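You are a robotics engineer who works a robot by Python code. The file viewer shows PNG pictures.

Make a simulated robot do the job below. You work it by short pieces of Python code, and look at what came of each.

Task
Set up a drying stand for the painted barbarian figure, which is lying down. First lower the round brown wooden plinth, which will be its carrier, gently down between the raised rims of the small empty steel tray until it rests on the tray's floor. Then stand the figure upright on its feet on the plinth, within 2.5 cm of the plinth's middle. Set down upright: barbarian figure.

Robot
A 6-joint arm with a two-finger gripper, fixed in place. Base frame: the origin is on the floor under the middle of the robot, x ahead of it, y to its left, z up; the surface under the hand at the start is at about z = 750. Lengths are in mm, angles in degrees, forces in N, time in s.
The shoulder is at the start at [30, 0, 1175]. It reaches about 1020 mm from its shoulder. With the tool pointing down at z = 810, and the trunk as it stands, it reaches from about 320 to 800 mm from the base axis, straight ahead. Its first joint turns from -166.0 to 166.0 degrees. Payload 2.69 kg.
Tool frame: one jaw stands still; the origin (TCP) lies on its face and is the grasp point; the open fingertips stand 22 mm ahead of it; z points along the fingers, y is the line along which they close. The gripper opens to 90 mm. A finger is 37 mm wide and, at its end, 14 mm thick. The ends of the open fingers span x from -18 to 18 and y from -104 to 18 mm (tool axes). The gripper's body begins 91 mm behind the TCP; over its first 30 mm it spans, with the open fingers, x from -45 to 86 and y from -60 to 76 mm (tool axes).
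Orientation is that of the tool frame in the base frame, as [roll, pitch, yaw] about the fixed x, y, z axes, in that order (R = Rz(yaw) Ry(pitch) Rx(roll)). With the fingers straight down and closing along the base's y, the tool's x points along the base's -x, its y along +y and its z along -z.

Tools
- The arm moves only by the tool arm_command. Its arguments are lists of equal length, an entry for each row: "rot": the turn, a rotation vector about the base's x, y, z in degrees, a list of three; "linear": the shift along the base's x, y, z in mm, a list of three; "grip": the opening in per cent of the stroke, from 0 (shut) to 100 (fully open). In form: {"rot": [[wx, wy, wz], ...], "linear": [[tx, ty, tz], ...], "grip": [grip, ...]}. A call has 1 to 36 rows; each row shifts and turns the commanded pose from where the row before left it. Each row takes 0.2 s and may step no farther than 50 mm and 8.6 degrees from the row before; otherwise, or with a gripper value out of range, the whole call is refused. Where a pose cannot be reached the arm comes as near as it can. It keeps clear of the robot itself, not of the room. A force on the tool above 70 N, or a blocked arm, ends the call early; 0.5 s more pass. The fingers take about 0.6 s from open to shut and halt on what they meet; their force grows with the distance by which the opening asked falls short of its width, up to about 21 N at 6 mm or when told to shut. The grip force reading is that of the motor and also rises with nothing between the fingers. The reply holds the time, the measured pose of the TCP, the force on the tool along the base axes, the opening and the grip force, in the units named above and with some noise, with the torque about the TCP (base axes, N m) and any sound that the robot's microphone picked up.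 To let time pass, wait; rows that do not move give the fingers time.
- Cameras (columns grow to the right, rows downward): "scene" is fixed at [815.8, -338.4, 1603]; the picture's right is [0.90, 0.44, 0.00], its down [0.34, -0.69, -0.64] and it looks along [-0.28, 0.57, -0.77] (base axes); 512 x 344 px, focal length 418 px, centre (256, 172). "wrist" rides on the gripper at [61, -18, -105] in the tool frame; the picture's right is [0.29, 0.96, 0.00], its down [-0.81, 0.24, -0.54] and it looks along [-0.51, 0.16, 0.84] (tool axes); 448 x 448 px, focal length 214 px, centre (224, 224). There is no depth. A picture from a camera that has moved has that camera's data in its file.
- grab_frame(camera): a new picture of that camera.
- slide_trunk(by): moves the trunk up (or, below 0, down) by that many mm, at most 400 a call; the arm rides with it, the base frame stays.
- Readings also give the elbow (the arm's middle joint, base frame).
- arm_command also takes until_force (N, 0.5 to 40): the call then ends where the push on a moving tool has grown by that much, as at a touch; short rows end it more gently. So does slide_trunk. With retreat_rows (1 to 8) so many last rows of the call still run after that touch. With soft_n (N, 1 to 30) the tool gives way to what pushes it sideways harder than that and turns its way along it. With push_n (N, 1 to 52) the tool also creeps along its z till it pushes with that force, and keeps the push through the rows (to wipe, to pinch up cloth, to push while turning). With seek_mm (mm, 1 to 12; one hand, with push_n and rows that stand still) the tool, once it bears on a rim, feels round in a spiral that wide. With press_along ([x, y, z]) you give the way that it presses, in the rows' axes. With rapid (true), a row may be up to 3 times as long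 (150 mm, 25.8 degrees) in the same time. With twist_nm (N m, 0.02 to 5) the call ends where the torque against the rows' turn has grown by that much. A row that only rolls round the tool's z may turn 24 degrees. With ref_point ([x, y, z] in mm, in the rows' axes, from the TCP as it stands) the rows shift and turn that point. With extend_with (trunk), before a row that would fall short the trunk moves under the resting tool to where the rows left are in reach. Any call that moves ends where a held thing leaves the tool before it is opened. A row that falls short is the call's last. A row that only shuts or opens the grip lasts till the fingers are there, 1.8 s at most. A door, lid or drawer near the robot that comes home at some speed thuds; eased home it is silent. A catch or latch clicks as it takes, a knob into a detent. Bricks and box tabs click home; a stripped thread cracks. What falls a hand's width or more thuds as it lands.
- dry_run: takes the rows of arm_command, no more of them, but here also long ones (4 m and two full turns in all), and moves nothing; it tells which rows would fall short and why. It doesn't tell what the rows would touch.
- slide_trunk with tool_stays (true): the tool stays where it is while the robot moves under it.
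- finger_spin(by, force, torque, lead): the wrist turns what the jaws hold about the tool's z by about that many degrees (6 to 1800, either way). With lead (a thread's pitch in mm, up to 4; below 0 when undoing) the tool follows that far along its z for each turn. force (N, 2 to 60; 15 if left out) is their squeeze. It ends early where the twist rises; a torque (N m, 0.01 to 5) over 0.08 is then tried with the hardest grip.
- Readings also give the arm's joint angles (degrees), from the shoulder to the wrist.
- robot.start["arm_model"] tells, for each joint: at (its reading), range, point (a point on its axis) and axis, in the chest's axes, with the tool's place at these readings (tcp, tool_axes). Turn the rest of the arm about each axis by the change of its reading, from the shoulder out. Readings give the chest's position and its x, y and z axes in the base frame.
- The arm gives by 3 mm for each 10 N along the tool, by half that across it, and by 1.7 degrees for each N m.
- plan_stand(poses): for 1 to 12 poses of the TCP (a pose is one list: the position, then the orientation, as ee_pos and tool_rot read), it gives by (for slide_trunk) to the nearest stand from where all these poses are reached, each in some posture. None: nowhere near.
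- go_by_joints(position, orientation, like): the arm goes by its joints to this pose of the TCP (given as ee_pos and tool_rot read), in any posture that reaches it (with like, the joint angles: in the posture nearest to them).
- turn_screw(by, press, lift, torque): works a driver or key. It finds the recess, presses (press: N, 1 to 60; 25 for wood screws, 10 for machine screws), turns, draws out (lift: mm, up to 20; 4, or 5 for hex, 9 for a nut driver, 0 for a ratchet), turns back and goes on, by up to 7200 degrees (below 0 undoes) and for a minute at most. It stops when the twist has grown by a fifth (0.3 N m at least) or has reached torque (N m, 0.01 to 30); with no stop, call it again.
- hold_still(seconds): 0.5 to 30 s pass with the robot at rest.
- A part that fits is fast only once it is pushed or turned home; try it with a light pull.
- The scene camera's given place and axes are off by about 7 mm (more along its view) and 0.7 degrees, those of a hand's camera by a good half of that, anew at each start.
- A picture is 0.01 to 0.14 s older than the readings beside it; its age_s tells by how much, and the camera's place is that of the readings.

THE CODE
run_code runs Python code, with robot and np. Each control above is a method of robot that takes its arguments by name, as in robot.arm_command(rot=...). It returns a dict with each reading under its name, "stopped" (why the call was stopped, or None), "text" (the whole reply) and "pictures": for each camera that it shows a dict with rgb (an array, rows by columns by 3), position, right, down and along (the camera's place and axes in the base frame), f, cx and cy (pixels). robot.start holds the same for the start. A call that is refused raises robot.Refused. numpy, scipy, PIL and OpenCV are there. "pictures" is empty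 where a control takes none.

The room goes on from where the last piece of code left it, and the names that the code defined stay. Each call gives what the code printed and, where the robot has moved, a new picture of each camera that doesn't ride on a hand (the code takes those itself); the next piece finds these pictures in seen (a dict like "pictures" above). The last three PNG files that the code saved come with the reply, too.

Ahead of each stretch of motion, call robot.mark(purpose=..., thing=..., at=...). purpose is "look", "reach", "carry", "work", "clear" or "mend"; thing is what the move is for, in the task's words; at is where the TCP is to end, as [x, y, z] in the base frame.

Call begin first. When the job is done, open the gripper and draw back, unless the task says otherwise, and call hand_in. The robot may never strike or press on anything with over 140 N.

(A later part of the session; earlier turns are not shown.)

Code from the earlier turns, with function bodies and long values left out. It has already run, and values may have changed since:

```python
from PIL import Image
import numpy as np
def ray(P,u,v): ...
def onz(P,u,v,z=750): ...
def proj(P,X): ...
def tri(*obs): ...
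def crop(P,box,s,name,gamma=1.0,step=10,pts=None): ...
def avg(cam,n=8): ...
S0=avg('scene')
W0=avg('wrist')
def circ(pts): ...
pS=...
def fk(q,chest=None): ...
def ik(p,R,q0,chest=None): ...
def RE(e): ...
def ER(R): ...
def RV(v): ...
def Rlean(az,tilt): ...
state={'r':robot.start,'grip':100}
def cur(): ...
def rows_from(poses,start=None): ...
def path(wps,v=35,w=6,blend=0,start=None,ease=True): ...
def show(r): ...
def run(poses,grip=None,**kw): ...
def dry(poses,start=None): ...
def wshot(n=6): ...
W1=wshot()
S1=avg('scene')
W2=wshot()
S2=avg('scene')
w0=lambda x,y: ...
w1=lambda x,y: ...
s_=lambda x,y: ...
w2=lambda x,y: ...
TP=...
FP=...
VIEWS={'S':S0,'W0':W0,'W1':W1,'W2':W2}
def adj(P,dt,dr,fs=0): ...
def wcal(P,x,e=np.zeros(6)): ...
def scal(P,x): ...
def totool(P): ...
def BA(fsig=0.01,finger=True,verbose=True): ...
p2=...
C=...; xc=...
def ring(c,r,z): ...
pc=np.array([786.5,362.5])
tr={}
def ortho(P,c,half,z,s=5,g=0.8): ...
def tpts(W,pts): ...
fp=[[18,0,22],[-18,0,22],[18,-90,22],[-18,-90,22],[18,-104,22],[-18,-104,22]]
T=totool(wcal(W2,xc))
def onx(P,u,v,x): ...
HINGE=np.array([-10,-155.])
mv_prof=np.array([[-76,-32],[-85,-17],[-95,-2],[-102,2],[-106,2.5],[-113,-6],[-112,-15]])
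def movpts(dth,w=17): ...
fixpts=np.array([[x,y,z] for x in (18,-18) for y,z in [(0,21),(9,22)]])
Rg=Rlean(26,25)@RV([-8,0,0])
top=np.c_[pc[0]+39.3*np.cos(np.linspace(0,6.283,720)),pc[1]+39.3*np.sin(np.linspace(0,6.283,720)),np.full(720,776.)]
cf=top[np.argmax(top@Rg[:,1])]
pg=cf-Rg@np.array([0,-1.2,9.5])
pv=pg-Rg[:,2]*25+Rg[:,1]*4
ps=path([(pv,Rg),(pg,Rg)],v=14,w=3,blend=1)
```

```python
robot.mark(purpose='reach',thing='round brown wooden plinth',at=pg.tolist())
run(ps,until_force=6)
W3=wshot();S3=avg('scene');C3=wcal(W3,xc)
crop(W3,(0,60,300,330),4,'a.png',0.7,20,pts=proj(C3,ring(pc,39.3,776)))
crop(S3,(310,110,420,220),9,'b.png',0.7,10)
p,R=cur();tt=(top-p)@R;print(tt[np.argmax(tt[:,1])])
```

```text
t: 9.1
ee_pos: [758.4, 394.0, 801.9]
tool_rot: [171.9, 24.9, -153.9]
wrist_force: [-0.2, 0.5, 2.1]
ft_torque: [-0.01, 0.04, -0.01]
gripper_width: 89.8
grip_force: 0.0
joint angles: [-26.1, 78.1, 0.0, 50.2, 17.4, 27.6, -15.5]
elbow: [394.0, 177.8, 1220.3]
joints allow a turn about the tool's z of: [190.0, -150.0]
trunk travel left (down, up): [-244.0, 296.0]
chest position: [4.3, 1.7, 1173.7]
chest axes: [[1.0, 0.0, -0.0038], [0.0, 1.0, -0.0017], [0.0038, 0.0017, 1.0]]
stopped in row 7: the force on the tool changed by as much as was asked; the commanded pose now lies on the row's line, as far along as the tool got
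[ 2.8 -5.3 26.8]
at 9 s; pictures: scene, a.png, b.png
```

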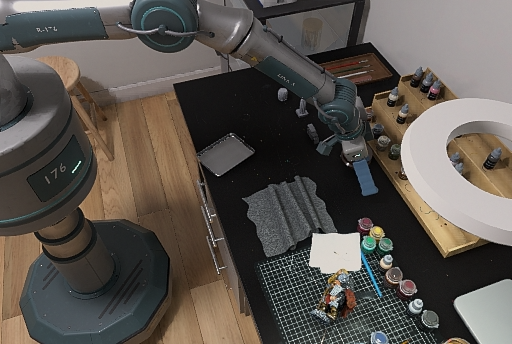

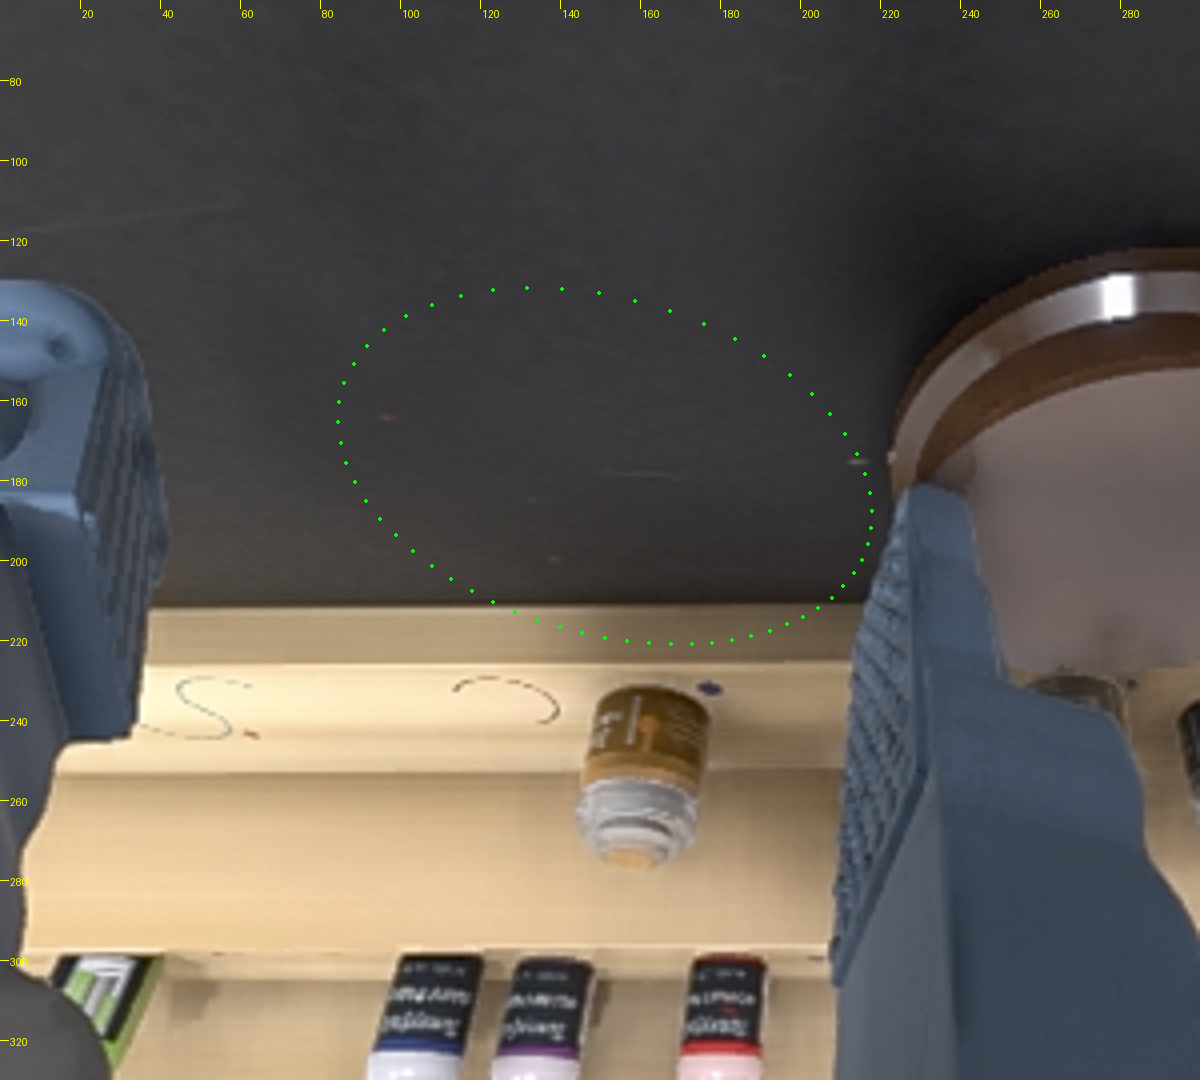

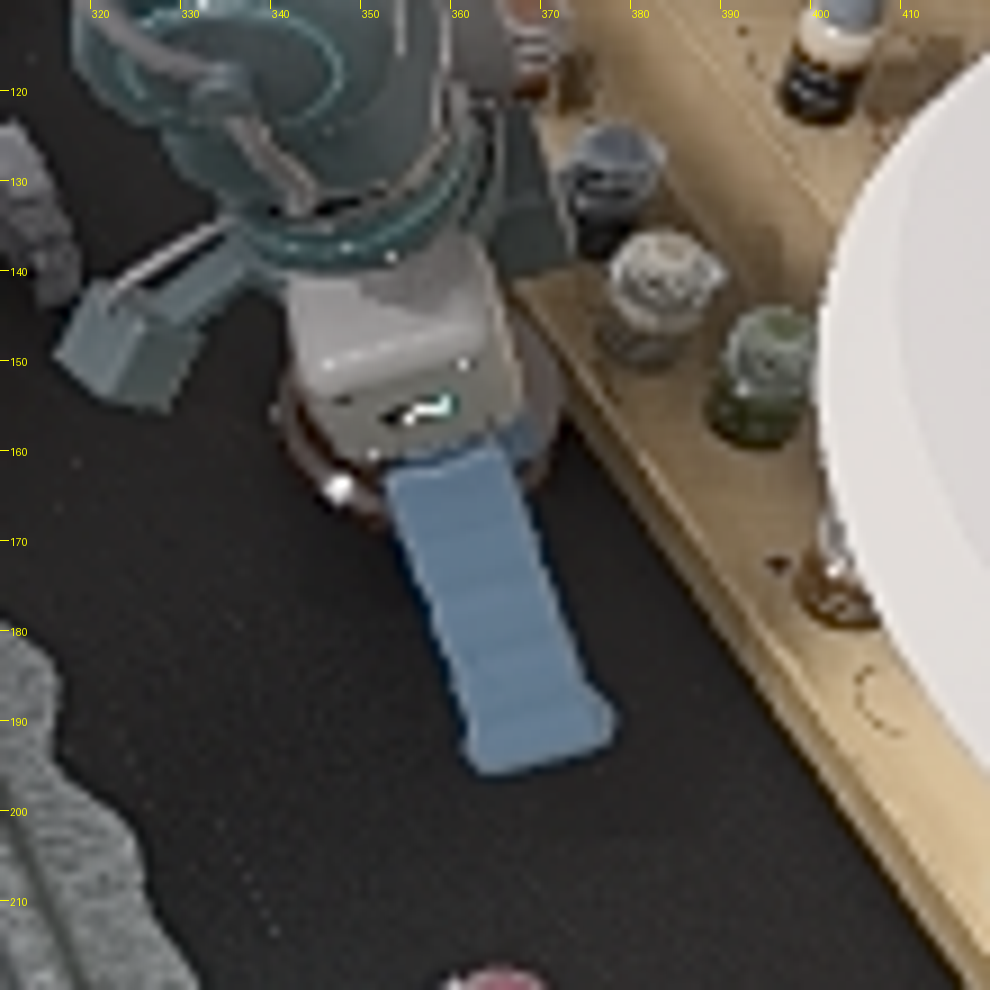

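```python
W3b=wshot();print(np.abs(W3b['rgb'].astype(int)-W3['rgb']).max())
crop(W3b,(0,0,448,448),3,'a.png',0.7,20)
crop(W3b,(210,100,400,250),7,'b.png',0.7,10)
crop(avg('scene'),(0,0,512,344),3,'c.png',0.8,20)
```

```text
6
at 9 s; pictures: a.png, b.png, c.png
```

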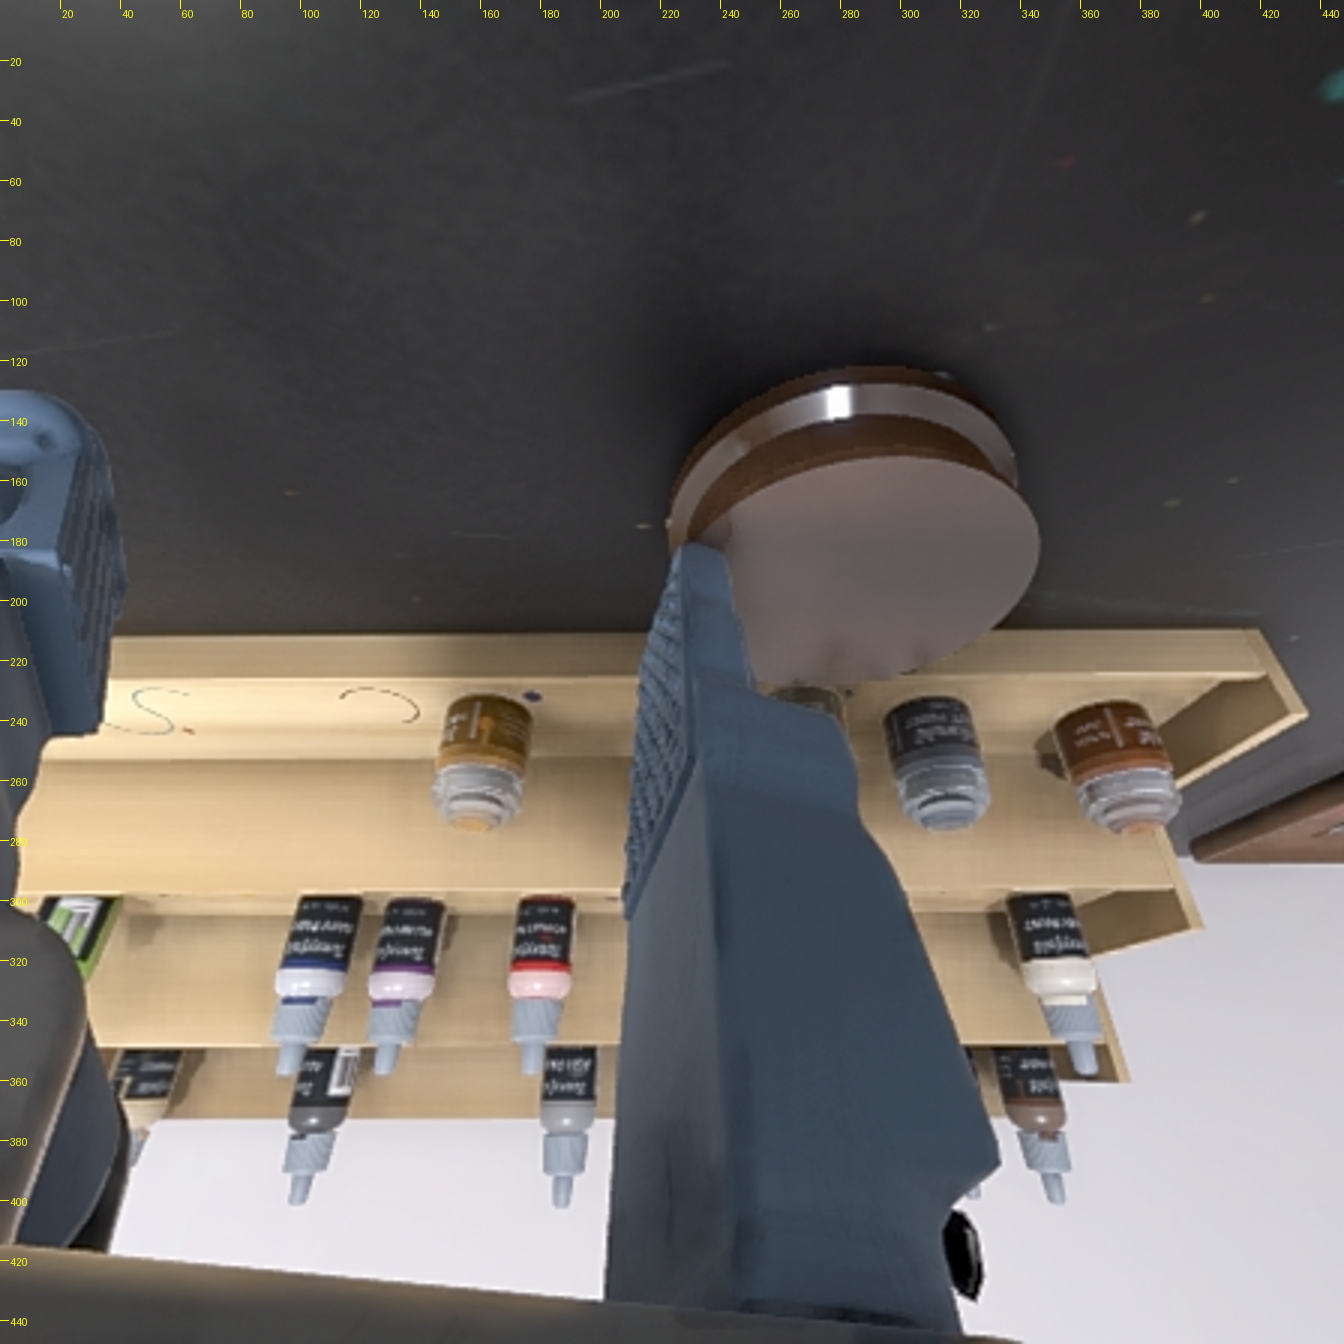

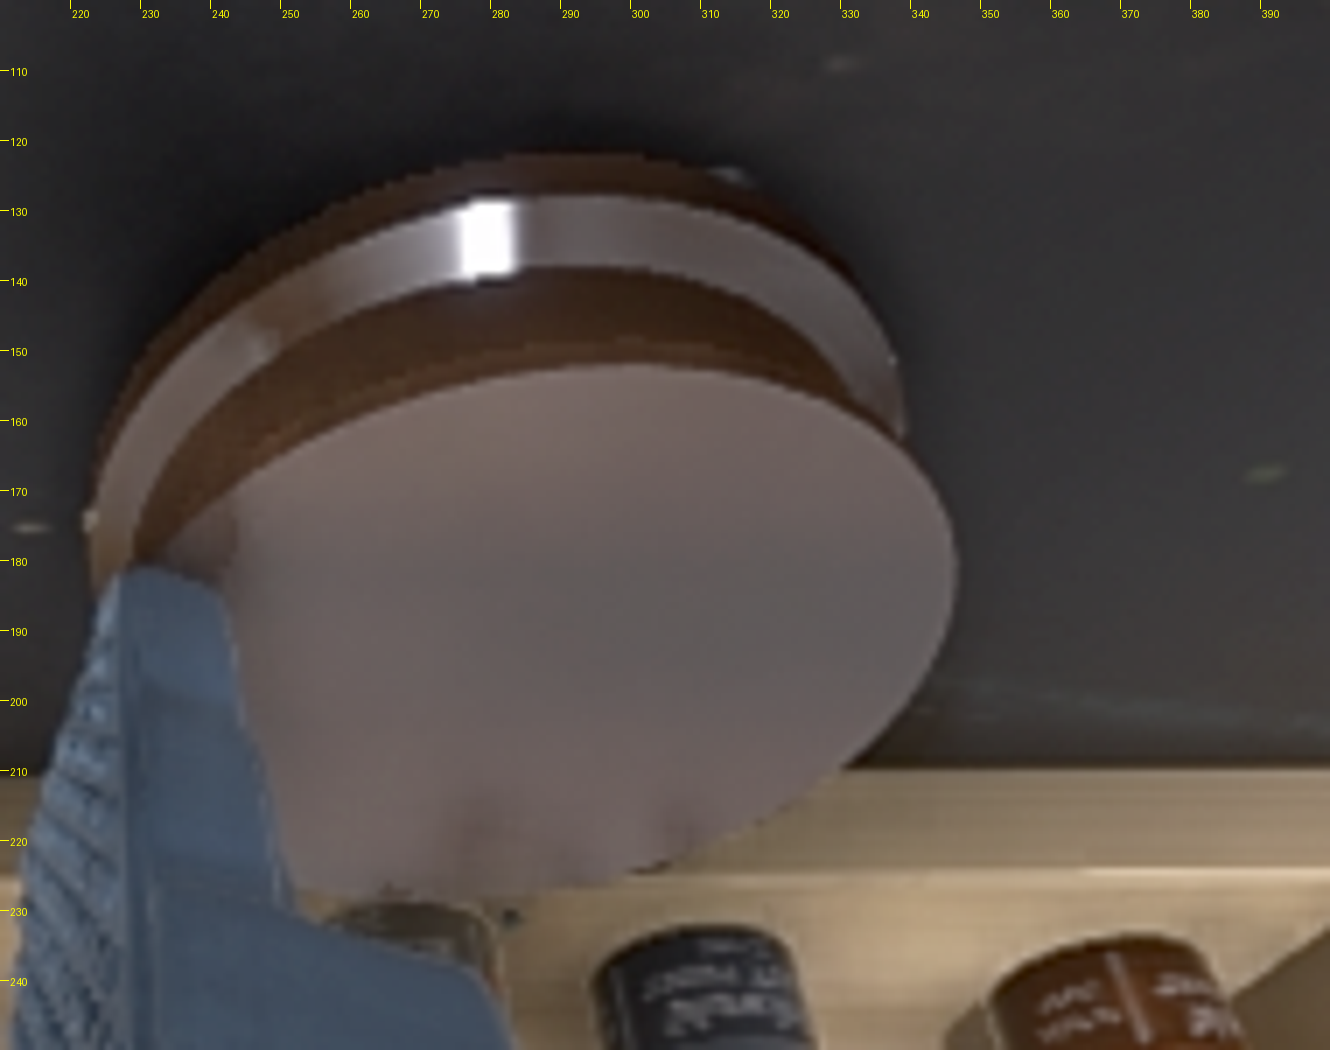

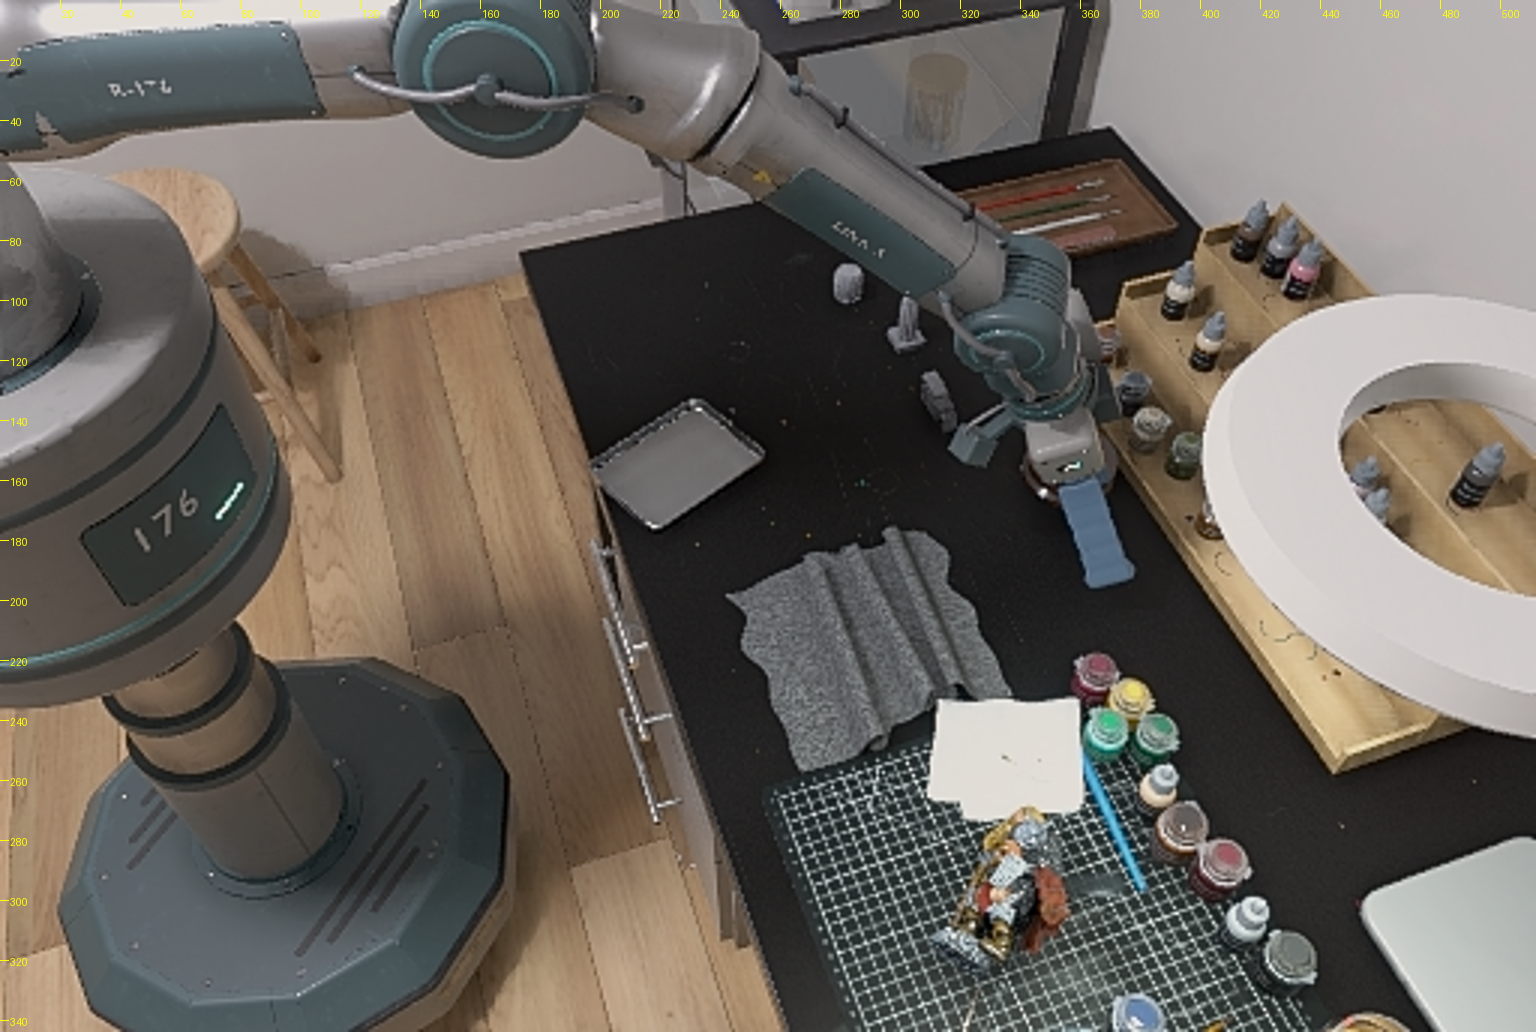

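```python
w3=lambda x,y:('W3',x/3,y/3)
VIEWS['W3']=W3
TP+=[[w2(933,174),w3(1065,162)],[w2(1041,210),w3(1198,216)],[w2(1067,272),w3(1207,298),s_(1126,461)],[w2(1087,448),w3(1172,503)],[w2(1134,427),w3(1232,480)]]
TP[19].append(w3(1258,630));TP[20].append(w3(1294,638))
FP[0].append(w3(532,696));FP[4].append(w3(1084,1073));FP[5].append(w3(1057,1202))
FP+=[[w2(366,895),w3(288,1075),('W1',503/3,1037/3)],[w2(553,923),w3(531,1075),('W1',595/3,1026/3)],[w2(571,1049),w3(562,1206)]];FP[3].append(w3(297,1204))
xc,C=BA(0.01,True,False)
p3=[(210+x/7,100+y/7) for x,y in [(180,528),(250,470),(350,420),(480,380),(630,364),(760,376),(860,412),(930,480),(957,570),(935,665),(860,752),(780,808),(640,868),(500,896)]]
f3=[(210+x/7,100+y/7) for x,y in [(100,430),(160,330),(260,245),(400,180),(570,152),(680,162),(790,205),(860,280)]]
for z in [772,774,776,778]: print(z,circ([onz(C['W3'],*p,z) for p in p3]),circ([onz(C['W2'],*p,z) for p in p2]),circ([onz(C['S'],*p,z) for p in pS]))
for z in [750,752]:print(z,circ([onz(C['W3'],*p,z) for p in f3]))
print('finger low',(fixpts@W3['R'].T+W3['tcp']))
print('rack',onz(C['W3'],130/3,635/3,752),onz(C['W3'],1258/3,630/3,752))
print('wall piece',[onz(C['S'],*p,752) for p in [(313.5,144),(319,142),(307.5,132)]],onz(C['W2'],432,27,752),[onz(C['S'],310,125,z) for z in (770,780)])
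```

```text
cost 337.39122981748255 [4.98, -9.53, -7.9, -0.4, -0.12, -0.38, -1.0, 0.45, 2.45, -0.05, 0.32, 0.15, 750.37, -0.0, -0.0] [3.39, 3.3, 3.02, 0.16, 0.15, 0.16, 2.06, 0.85, 1.98, 0.13, 0.12, 0.13, 2.24, 0.01, 0.01]
772 (array([738.7, 434.1]), np.float64(40.54905415168367), np.float64(0.19877705291772005)) (array([790. , 362.5]), np.float64(40.04021279678504), np.float64(0.44473730816931767)) (array([788. , 365.2]), np.float64(39.66915768790148), np.float64(0.34563241094282376))
774 (array([737.5, 431.7]), np.float64(39.677815207585034), np.float64(0.19450611951818922)) (array([788.1, 362. ]), np.float64(39.4953779416813), np.float64(0.43868568231798993)) (array([788.1, 363.5]), np.float64(39.57276862448261), np.float64(0.34479258508503624))
776 (array([736.3, 429.3]), np.float64(38.80657626347719), np.float64(0.19023518611868648)) (array([786.2, 361.6]), np.float64(38.95054308659046), np.float64(0.43263405646665376)) (array([788.2, 361.8]), np.float64(39.47637956104413), np.float64(0.3439527592273609))
778 (array([735.1, 427. ]), np.float64(37.935337319382135), np.float64(0.18596425271917)) (array([784.4, 361.2]), np.float64(38.405708231482386), np.float64(0.42658243061533957)) (array([788.3, 360. ]), np.float64(39.37999049762413), np.float64(0.34311293336958903))
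750 (array([737.4, 431. ]), np.float64(40.56634103297199), np.float64(0.093814859863594))
752 (array([736.5, 429.1]), np.float64(39.86135230427401), np.float64(0.09218448312505159))
finger low [[750.3 393.3 775.5]
 [746.2 401.4 775.7]
 [779.6 407.7 790.6]
 [775.5 415.8 790.9]]
rack [913.3 317.6 752. ] [671.6 561.4 752. ]
wall piece [array([617.7, 427.3, 752. ]), array([628.7, 441. , 752. ]), array([585.9, 463.2, 752. ])] [620.  427.3 752. ] [array([587.1, 474.5, 770. ]), array([590. , 464.5, 780. ])]
at 9 s; pictures: none, as the robot has not moved
```

```python
xc,C=BA(0.01,True,True)
def plinth_grasp(pc,zt,az,tilt=25):
    Rg=Rlean(az,tilt)@RV([-8,0,0]);a=np.linspace(0,6.283,720)
    top=np.c_[pc[0]+39.5*np.cos(a),pc[1]+39.5*np.sin(a),np.full(720,zt)]
    cf=top[np.argmax(top@Rg[:,1])]
    return cf-Rg@np.array([0,-1.2,9.0]),Rg,top
pc=np.array([737.3,431]);pg,Rg,top=plinth_grasp(pc,775,30)
p,R=cur();pv=pg-Rg[:,2]*33+Rg[:,1]*5
ps=path([(p+[-6,2,17],R),(pv,Rg),(pg,Rg)],v=14,w=3,blend=0.8)
print(pg,dry(ps))
for a,b in ps:
    F=fixpts@b.T+a;print(a,F[:,2].min().round(1),np.linalg.norm(F[0,:2]-pc).round(1))
```

```text
0 [577.5 341.  750.4] [0.2 0.2 0.1]
1 [558.6 265.9 750.4] [0.1 0.1 0.2]
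2 [400.4 455.7 750.4] [0.5 0.3 0.1]
3 [329.4 516.4 750.4] [0.1 0.1 0.3]
4 [344.9 467.2 750.4] [0.1 0.1 0.2]
5 [285.7 484.9 750.4] [0.2 0.1]
6 [322.3 343.6 750.4] [0.1 0.1]
7 [337.8 327.2 750.4] [0.1 0.1]
8 [433.3 369.8 750.4] [0.  0.1]
9 [483.2 376.7 750.4] [0.1 0.2]
10 [517.8 422.2 750.4] [0.1 0.1]
11 [478.7 215.1 750.4] [0.  0.4 0.2]
12 [617.8 383.  750.4] [0.1 0.2 0.2]
13 [701.8 413.6 750.4] [0.3 0.1 0.1]
14 [641.6 411.1 750.4] [0. 0.]
15 [572.8 469.5 750.4] [0.1 0.1]
16 [651.4 376.2 750.4] [0.2 0.3]
17 [128.  478.1 750.4] [0.5 0.1]
18 [620.1 968.6 750.4] [0.5 0.7 0.6]
19 [671.5 563.9 750.4] [0.3 0.3 0.5]
20 [648.  567.  750.4] [ 1.9  5.3 25.9]
21 [671.7 393.6 750.4] [0.4 0.3]
22 [659.5 416.2 750.4] [0.4 0.2]
23 [661.1 432.7 750.4] [ 0.2  0.4 15.8]
24 [677.3 484.6 750.4] [0.2 0.2]
25 [665.8 486.1 750.4] [0.1 0.1]
26 [847.2 419.  760.1] [0.  0.2 0.2 0.2]
27 [1026.3  341.4  866. ] [0.3 0.2 0. ]
28 [1105.3  394.5  910.3] [0.3 0.3 0.1]
29 [1029.9  449.1  910.6] [0.2 0.4 0.1 0.2 0.3]
30 [771.1 612.7 866.4] [0.5 0.2 0.5]
31 [811.3 665.5 910.7] [0.1 0.2 0.1]
32 [966.  412.4 866. ] [0.5 0.2 0.3]
33 [915.3 479.  866.3] [0.3 0.2 0.3]
34 [947.5 520.9 910.7] [0.2 0.2]
finger [ 0.3 -0.4 -0.3  0.5]
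cost 337.39122981748255 [4.98, -9.53, -7.9, -0.4, -0.12, -0.38, -1.0, 0.45, 2.45, -0.05, 0.32, 0.15, 750.37, -0.0, -0.0] [3.39, 3.3, 3.02, 0.16, 0.15, 0.16, 2.06, 0.85, 1.98, 0.13, 0.12, 0.13, 2.24, 0.01, 0.01]
[712.4 462.1 783.2] every row is in reach
[757.  394.5 806. ] 779.6 38.9
[753.7 396.1 813.2] 786.7 36.6
[747.  402.2 818. ] 791.6 29.6
[738.5 411.8 817.5] 791.0 21.2
[729.8 421.6 816.6] 790.1 18.7
[721.2 431.4 815.7] 789.2 24.2
[712.5 441.2 814.8] 788.3 34.0
[704.7 450.5 813.2] 786.8 44.5
[703.2 456.5 806.5] 780.1 48.6
[707.5 459.4 795.1] 768.6 46.5
[710.8 461.2 787.2] 760.7 45.1
[712.4 462.1 783.2] 756.8 44.4
at 9 s; pictures: scene
```

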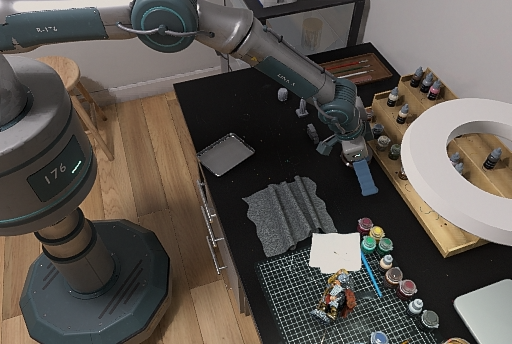

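```python
TP[20].pop();TP[23].pop();xc,C=BA(0.01,True,False)
for z in [774,775,776]: print(z,circ([onz(C['W3'],*p,z) for p in p3]),circ([onz(C['W2'],*p,z) for p in p2])[1])
robot.mark(purpose='mend',thing='round brown wooden plinth',at=pg.tolist())
run(ps,until_force=6)
W4=wshot();C4=wcal(W4,xc)
crop(W4,(0,60,300,330),4,'a.png',0.7,20,pts=proj(C4,ring(pc,39.5,775)))
p,R=cur();tt=(top-p)@R;print(tt[np.argmax(tt[:,1])])
```

```text
cost 26.832823437052745 [6.1, -8.84, -7.21, -0.44, -0.13, -0.31, -0.91, 0.41, 2.7, -0.03, 0.28, 0.12, 750.07, -0.0, 0.0] [3.38, 3.29, 3.02, 0.16, 0.15, 0.15, 2.06, 0.85, 1.98, 0.13, 0.12, 0.13, 2.24, 0.01, 0.01]
774 (array([737.5, 431.4]), np.float64(39.56094280266661), np.float64(0.18155472951556312)) 39.49026540890675
775 (array([736.9, 430.2]), np.float64(39.124998726936695), np.float64(0.1795540767719995)) 39.21755646382372
776 (array([736.3, 429. ]), np.float64(38.68905465120037), np.float64(0.1775534240284764)) 38.94484751872059
t: 14.6
ee_pos: [709.6, 462.2, 780.4]
tool_rot: [172.0, 25.0, -150.0]
wrist_force: [0.8, -0.2, 0.3]
ft_torque: [-0.02, 0.0, 0.02]
gripper_width: 89.8
grip_force: 0.1
joint angles: [-32.1, 79.3, 0.0, 51.3, 17.1, 24.9, -13.6]
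elbow: [374.4, 216.6, 1211.9]
joints allow a turn about the tool's z of: [180.0, -160.0]
trunk travel left (down, up): [-244.0, 296.0]
chest position: [4.3, 2.3, 1173.7]
chest axes: [[1.0, 0.0, -0.0038], [0.0, 1.0, -0.0022], [0.0038, 0.0022, 1.0]]
[-3.3 -2.5  7.2]
at 15 s; pictures: scene, a.png
```

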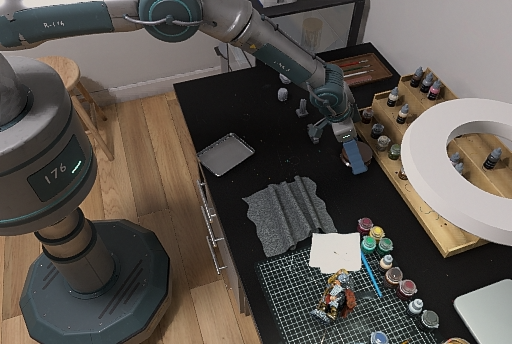

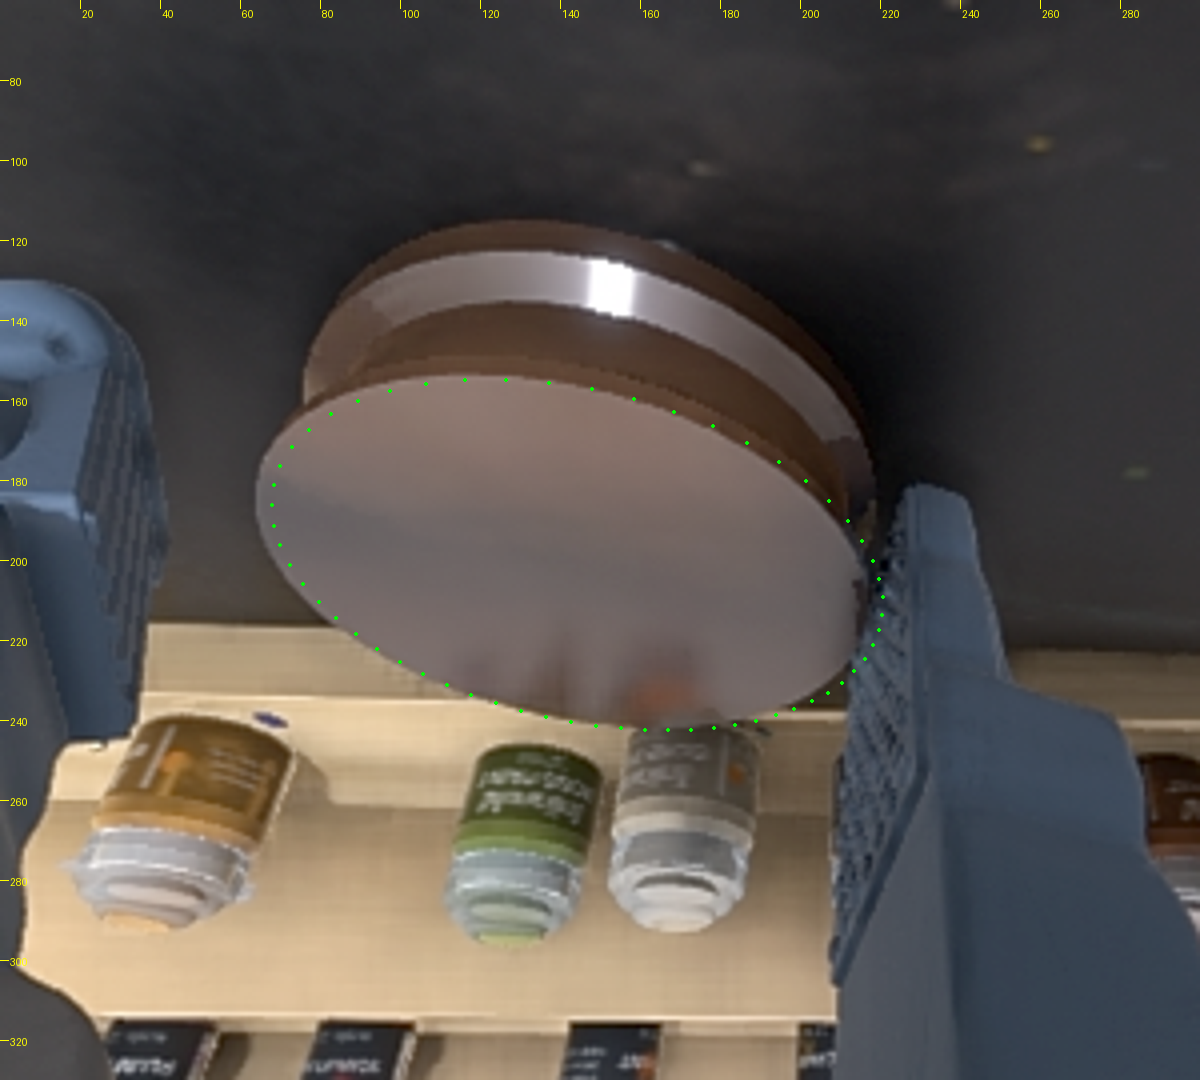

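```python
p,R=cur()
t_=np.array([-0.5,0.866,0]);r_=np.array([0.866,0.5,0])
d=-3.8*t_+1.5*r_+[0,0,2.2]
robot.mark(purpose='reach',thing='round brown wooden plinth',at=(p+d).tolist())
run([(p+d*.6,R),(p+d,R),(p+d,R),(p+d,R),(p+d,R)],grip=[100,92,84,74,74])
W5=wshot();C5=wcal(W5,xc)
crop(W5,(0,60,300,330),4,'a.png',0.7,20,pts=proj(C5,ring(pc,39.5,775)))
```

```text
t: 16.3
ee_pos: [712.8, 458.8, 781.5]
tool_rot: [172.1, 25.0, -150.0]
wrist_force: [-0.5, -0.3, -0.3]
mean force: [-0.01, -0.1, 0.17]
ft_torque: [-0.03, 0.04, 0.0]
gripper_width: 76.9
grip_force: 19.4
joint angles: [-31.8, 79.4, 0.0, 50.8, 16.8, 25.3, -13.7]
elbow: [373.5, 215.8, 1212.3]
joints allow a turn about the tool's z of: [180.0, -160.0]
trunk travel left (down, up): [-244.0, 296.0]
chest position: [4.4, 2.2, 1173.7]
chest axes: [[1.0, 0.0, -0.0039], [0.0, 1.0, -0.0022], [0.0039, 0.0022, 1.0]]
at 16 s; pictures: scene, a.png
```

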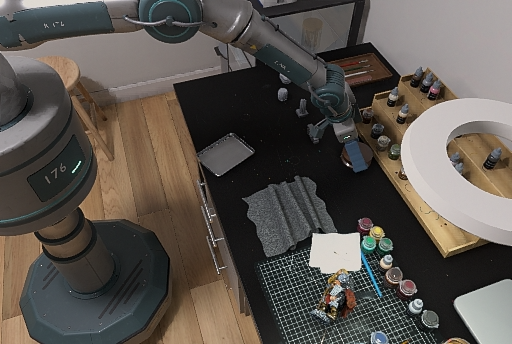

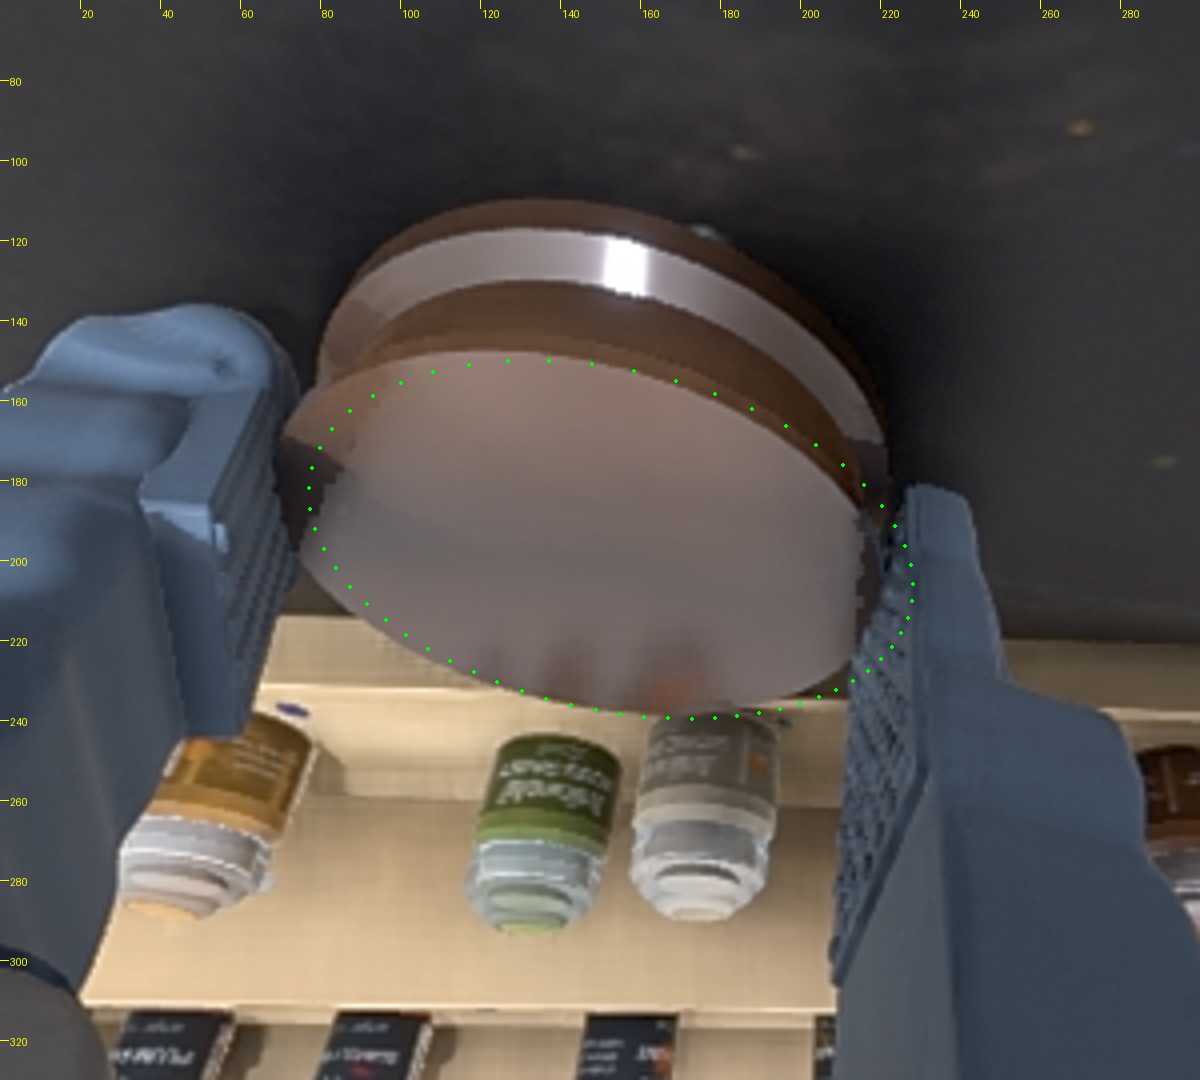

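```python
p5=[(x/4,60+y/4) for x,y in [(279,437),(310,398),(380,366),(500,350),(620,363),(730,400),(820,458),(862,510),(820,684),(750,710),(680,717),(560,708),(440,667),(350,610),(303,562)]]
for z in [773,774,775]: print(z,circ([onz(C5,*q,z) for q in p5]))
p,R=cur();pgr,Rgr=p.copy(),R.copy()
pc5=circ([onz(C5,*q,774) for q in p5])[0]
off=R.T@(np.r_[pc5,750]-p);print(off)
Rt=RV([0,0,-51.5])@R
tc=np.array([423.3,288.0,750])
pt=tc-Rt@off
ps=path([(p+[-8,-8,70],R),(pt+[10,0,80],Rt),(pt+[0,0,24],Rt)],v=30,w=5,blend=1.5)
print(pt,len(ps),dry(ps))
robot.mark(purpose='carry',thing='round brown wooden plinth',at=(pt+[0,0,1]).tolist())
run(ps)
W6=wshot();C6=wcal(W6,xc);S6=avg('scene')
crop(W6,(0,0,448,448),3,'a.png',0.8,20,pts=p5)
crop(S6,(170,90,290,200),9,'b.png',0.8,10)
```

```text
773 (array([741.9, 429.2]), np.float64(41.10525980228445), np.float64(0.3649032637253827))
774 (array([740.6, 428.6]), np.float64(40.54378199146003), np.float64(0.35991886302668297))
775 (array([739.3, 427.9]), np.float64(39.98230418063395), np.float64(0.3549344623280054))
[  5.2 -44.1  26.5]
[429.7 328.6 781.5] 17 every row is in reach
t: 20.4
ee_pos: [432.5, 331.1, 807.4]
tool_rot: [173.0, 24.8, 158.9]
wrist_force: [0.3, -0.3, -1.3]
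ft_torque: [0.04, -0.01, -0.01]
gripper_width: 76.9
grip_force: 19.3
joint angles: [-48.6, 53.1, 0.0, 117.3, -106.7, 21.4, 173.3]
elbow: [261.0, 262.7, 1386.4]
joints allow a turn about the tool's z of: [0.0, -350.0]
trunk travel left (down, up): [-244.0, 296.0]
chest position: [3.3, 2.1, 1174.8]
chest axes: [[1.0, 0.0, -0.0025], [0.0, 1.0, -0.0022], [0.0025, 0.0022, 1.0]]
at 20 s; pictures: scene, a.png, b.png
```

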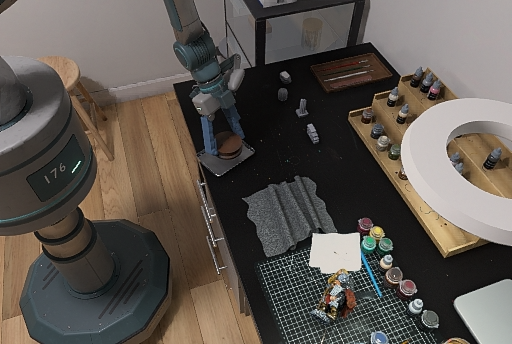

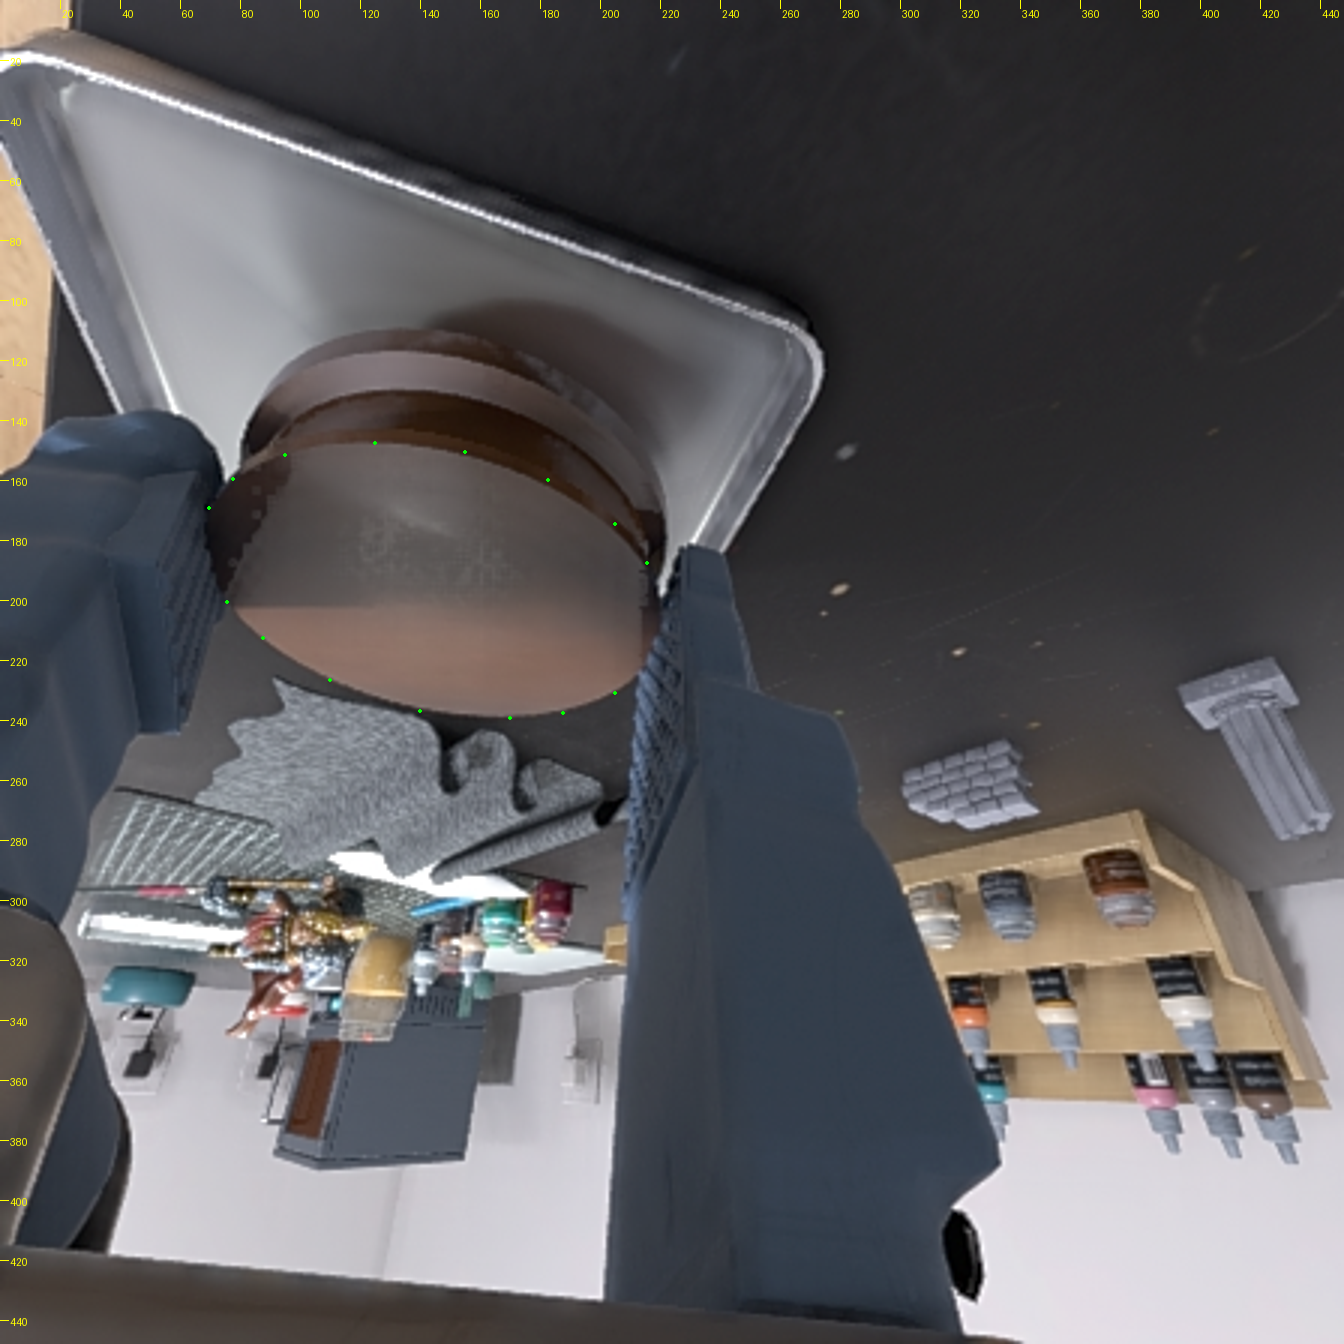

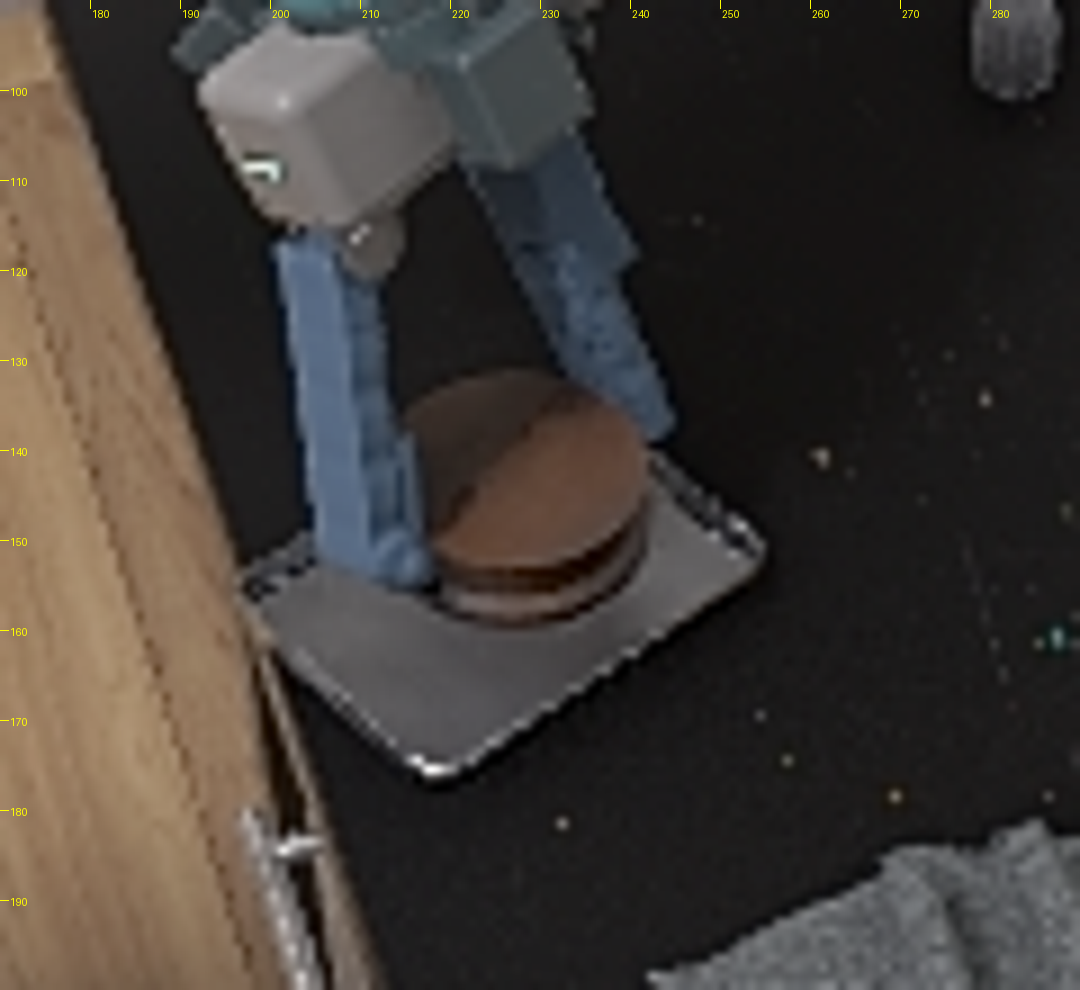

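```python
w6=lambda x,y:('W6',x/3,y/3)
VIEWS['W6']=W6
TP[8].append(w6(847,452));TP[9].append(w6(840,589));TP[10].append(w6(959,652));TP[19].append(w6(1139,810));TP[15].append(w6(1034,725))
FP[4].append(w6(1209,1069));FP[5].append(w6(1293,1163))
xc,C=BA(0.01,True,True)
C5=wcal(W5,xc)
for z in [773,774,775]: print(z,circ([onz(C5,*q,z) for q in p5]))
for k,a,b,c in [('C',(195,215.7),(588/3,444/3),(254.8,151.3)),('B',(221.3,185.5),(712/3,303/3),(232,133.3)),('D',(146.3,182),(379/3,250/3),(218.3,175.7)),('A',(170,147),(497/3,58/3),(196.3,155))]:
    tr[k],e=tri((C['W0'],*a),(C['W1'],*b),(C['S'],*c));print(k,tr[k],e)
tcen=np.mean(list(tr.values()),0);print(tcen)
L=np.array([np.cos(np.radians(68.5)),np.sin(np.radians(68.5)),0]);Sx=np.array([L[1],-L[0],0])
for q in [(200,108),(450,198),(750,308),(790,447),(735,535),(10,165),(110,385)]:
    X=onz(C['W6'],q[0]/3,q[1]/3,762)-tcen;print(q,round(X@Sx,1),round(X@L,1))
p,R=cur();X=p+R@off-tcen;print('plinth',X@Sx,X@L)
q=state['r']['joint angles'];ch=state['r']['chest position']
for dz in [24,12,0]:
    for dy in [0,3]:print(dz,dy,ik(pt+[0,0,dz],RV([0,0,dy])@Rt,q,ch))
crop(W6,(55,280,135,355),13,'a.png',0.8,10)
Image.open('a.png').rotate(180).save('a.png')
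```

```text
0 [578.9 342.1 748.8] [0.2 0.2 0.2]
1 [560.1 267.1 748.8] [0.1 0.1 0.2]
2 [401.5 456.4 748.8] [0.5 0.3 0.1]
3 [330.4 516.8 748.8] [0.1 0.1 0.3]
4 [346.  467.8 748.8] [0.1 0.1 0.1]
5 [286.8 485.3 748.8] [0.2 0.1]
6 [323.7 344.2 748.8] [0.1 0. ]
7 [339.2 327.8 748.8] [0.1 0. ]
8 [434.2 370.9 748.8] [0.3 0.1 0.2]
9 [484.2 377.6 748.8] [0.3 0.1 0.2]
10 [518.9 423.3 748.8] [0.1 0.1 0. ]
11 [480.3 216.  748.8] [0.1 0.4 0.3]
12 [619.1 384.2 748.8] [0.1 0.2 0.2]
13 [703.1 415.1 748.8] [0.4 0.2 0.1]
14 [642.8 412.3 748.8] [0.1 0. ]
15 [573.9 470.7 748.8] [0.  0.1 0. ]
16 [652.8 377.5 748.8] [0.2 0.2]
17 [129.3 478.  748.8] [0.5 0.1]
18 [620.1 969.4 748.8] [0.6 0.7 0.6]
19 [672.6 565.4 748.8] [0.3 0.2 0.4 0.4]
20 [645.4 564.5 748.8] [0.4 0.1]
21 [673.  395.  748.8] [0.3 0.2]
22 [660.8 417.6 748.8] [0.2 0.1]
23 [662.4 434.1 748.8] [0.2 0.1]
24 [678.5 486.  748.8] [0.1 0.1]
25 [667.  487.5 748.8] [0.1 0. ]
26 [848.7 420.7 758.8] [0.1 0.2 0.2 0.2]
27 [1026.5  343.5  865.4] [0.3 0.2 0. ]
28 [1105.4  396.7  909.7] [0.3 0.3 0.1]
29 [1031.1  451.2  909.7] [0.1 0.5 0.1 0.2 0.3]
30 [772.2 615.2 864.9] [0.5 0.3 0.6 0.1]
31 [812.2 667.9 909.3] [0.2 0.2 0.1 0.2]
32 [967.  414.3 865. ] [0.4 0.2 0.3]
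33 [916.3 480.8 865.2] [0.3 0.2 0.3]
34 [948.8 523.1 909.7] [0.1 0.1]
finger [ 0.6 -0.1  0.2  1. ]
cost 30.24389759367329 [7.0, -7.45, -7.48, -0.46, -0.18, -0.26, -2.04, 1.09, 4.45, 0.0, 0.26, 0.04, 748.83, -0.0, -0.0] [3.34, 2.99, 2.87, 0.15, 0.14, 0.15, 1.38, 0.77, 1.7, 0.1, 0.12, 0.12, 1.83, 0.01, 0.01]
773 (array([741.7, 430.3]), np.float64(40.58283461361605), np.float64(0.3707412186772488))
774 (array([740.4, 429.6]), np.float64(40.020755224224864), np.float64(0.3656063876631516))
775 (array([739.1, 429. ]), np.float64(39.45867583484886), np.float64(0.36047155664905456))
C [489.5 324.6 761. ] [1.1 1.1 0.8]
B [403.  359.3 759.8] [1.  0.4 0.6]
D [442.  209.9 759.3] [0.5 0.3 0.7]
A [357.4 245.3 761.4] [0.4 0.9 1.1]
[423.  284.8 760.4]
(200, 108) -51.0 -35.8
(450, 198) -50.9 -3.2
(750, 308) -50.5 45.7
(790, 447) -27.2 65.2
(735, 535) -0.0 64.5
(10, 165) -34.7 -63.9
(110, 385) 2.2 -63.9
plinth 0.7587554446489533 6.070240774346053
24 0 (array([ -48.8,   53.6,    0. ,  116.7, -105.3,   21.3,  172. ]), np.float64(6.846060688190422))
24 3 (array([ -48.4,   53.4,    0. ,  117.1, -108.6,   20.8,  172. ]), np.float64(9.003389640482682))
12 0 (array([ -48.8,   55.3,    0. ,  115.5, -105.2,   21.4,  172. ]), np.float64(9.560714510365578))
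12 3 (array([ -48.5,   55.1,    0. ,  115.9, -108.4,   20.8,  172. ]), np.float64(11.717489166856872))
0 0 (array([ -48.9,   57. ,    0. ,  114.3, -105.1,   21.5,  172. ]), np.float64(12.126471250290392))
0 3 (array([ -48.5,   56.8,    0. ,  114.7, -108.3,   20.9,  172. ]), np.float64(14.283375545860652))
at 20 s; pictures: a.png
```

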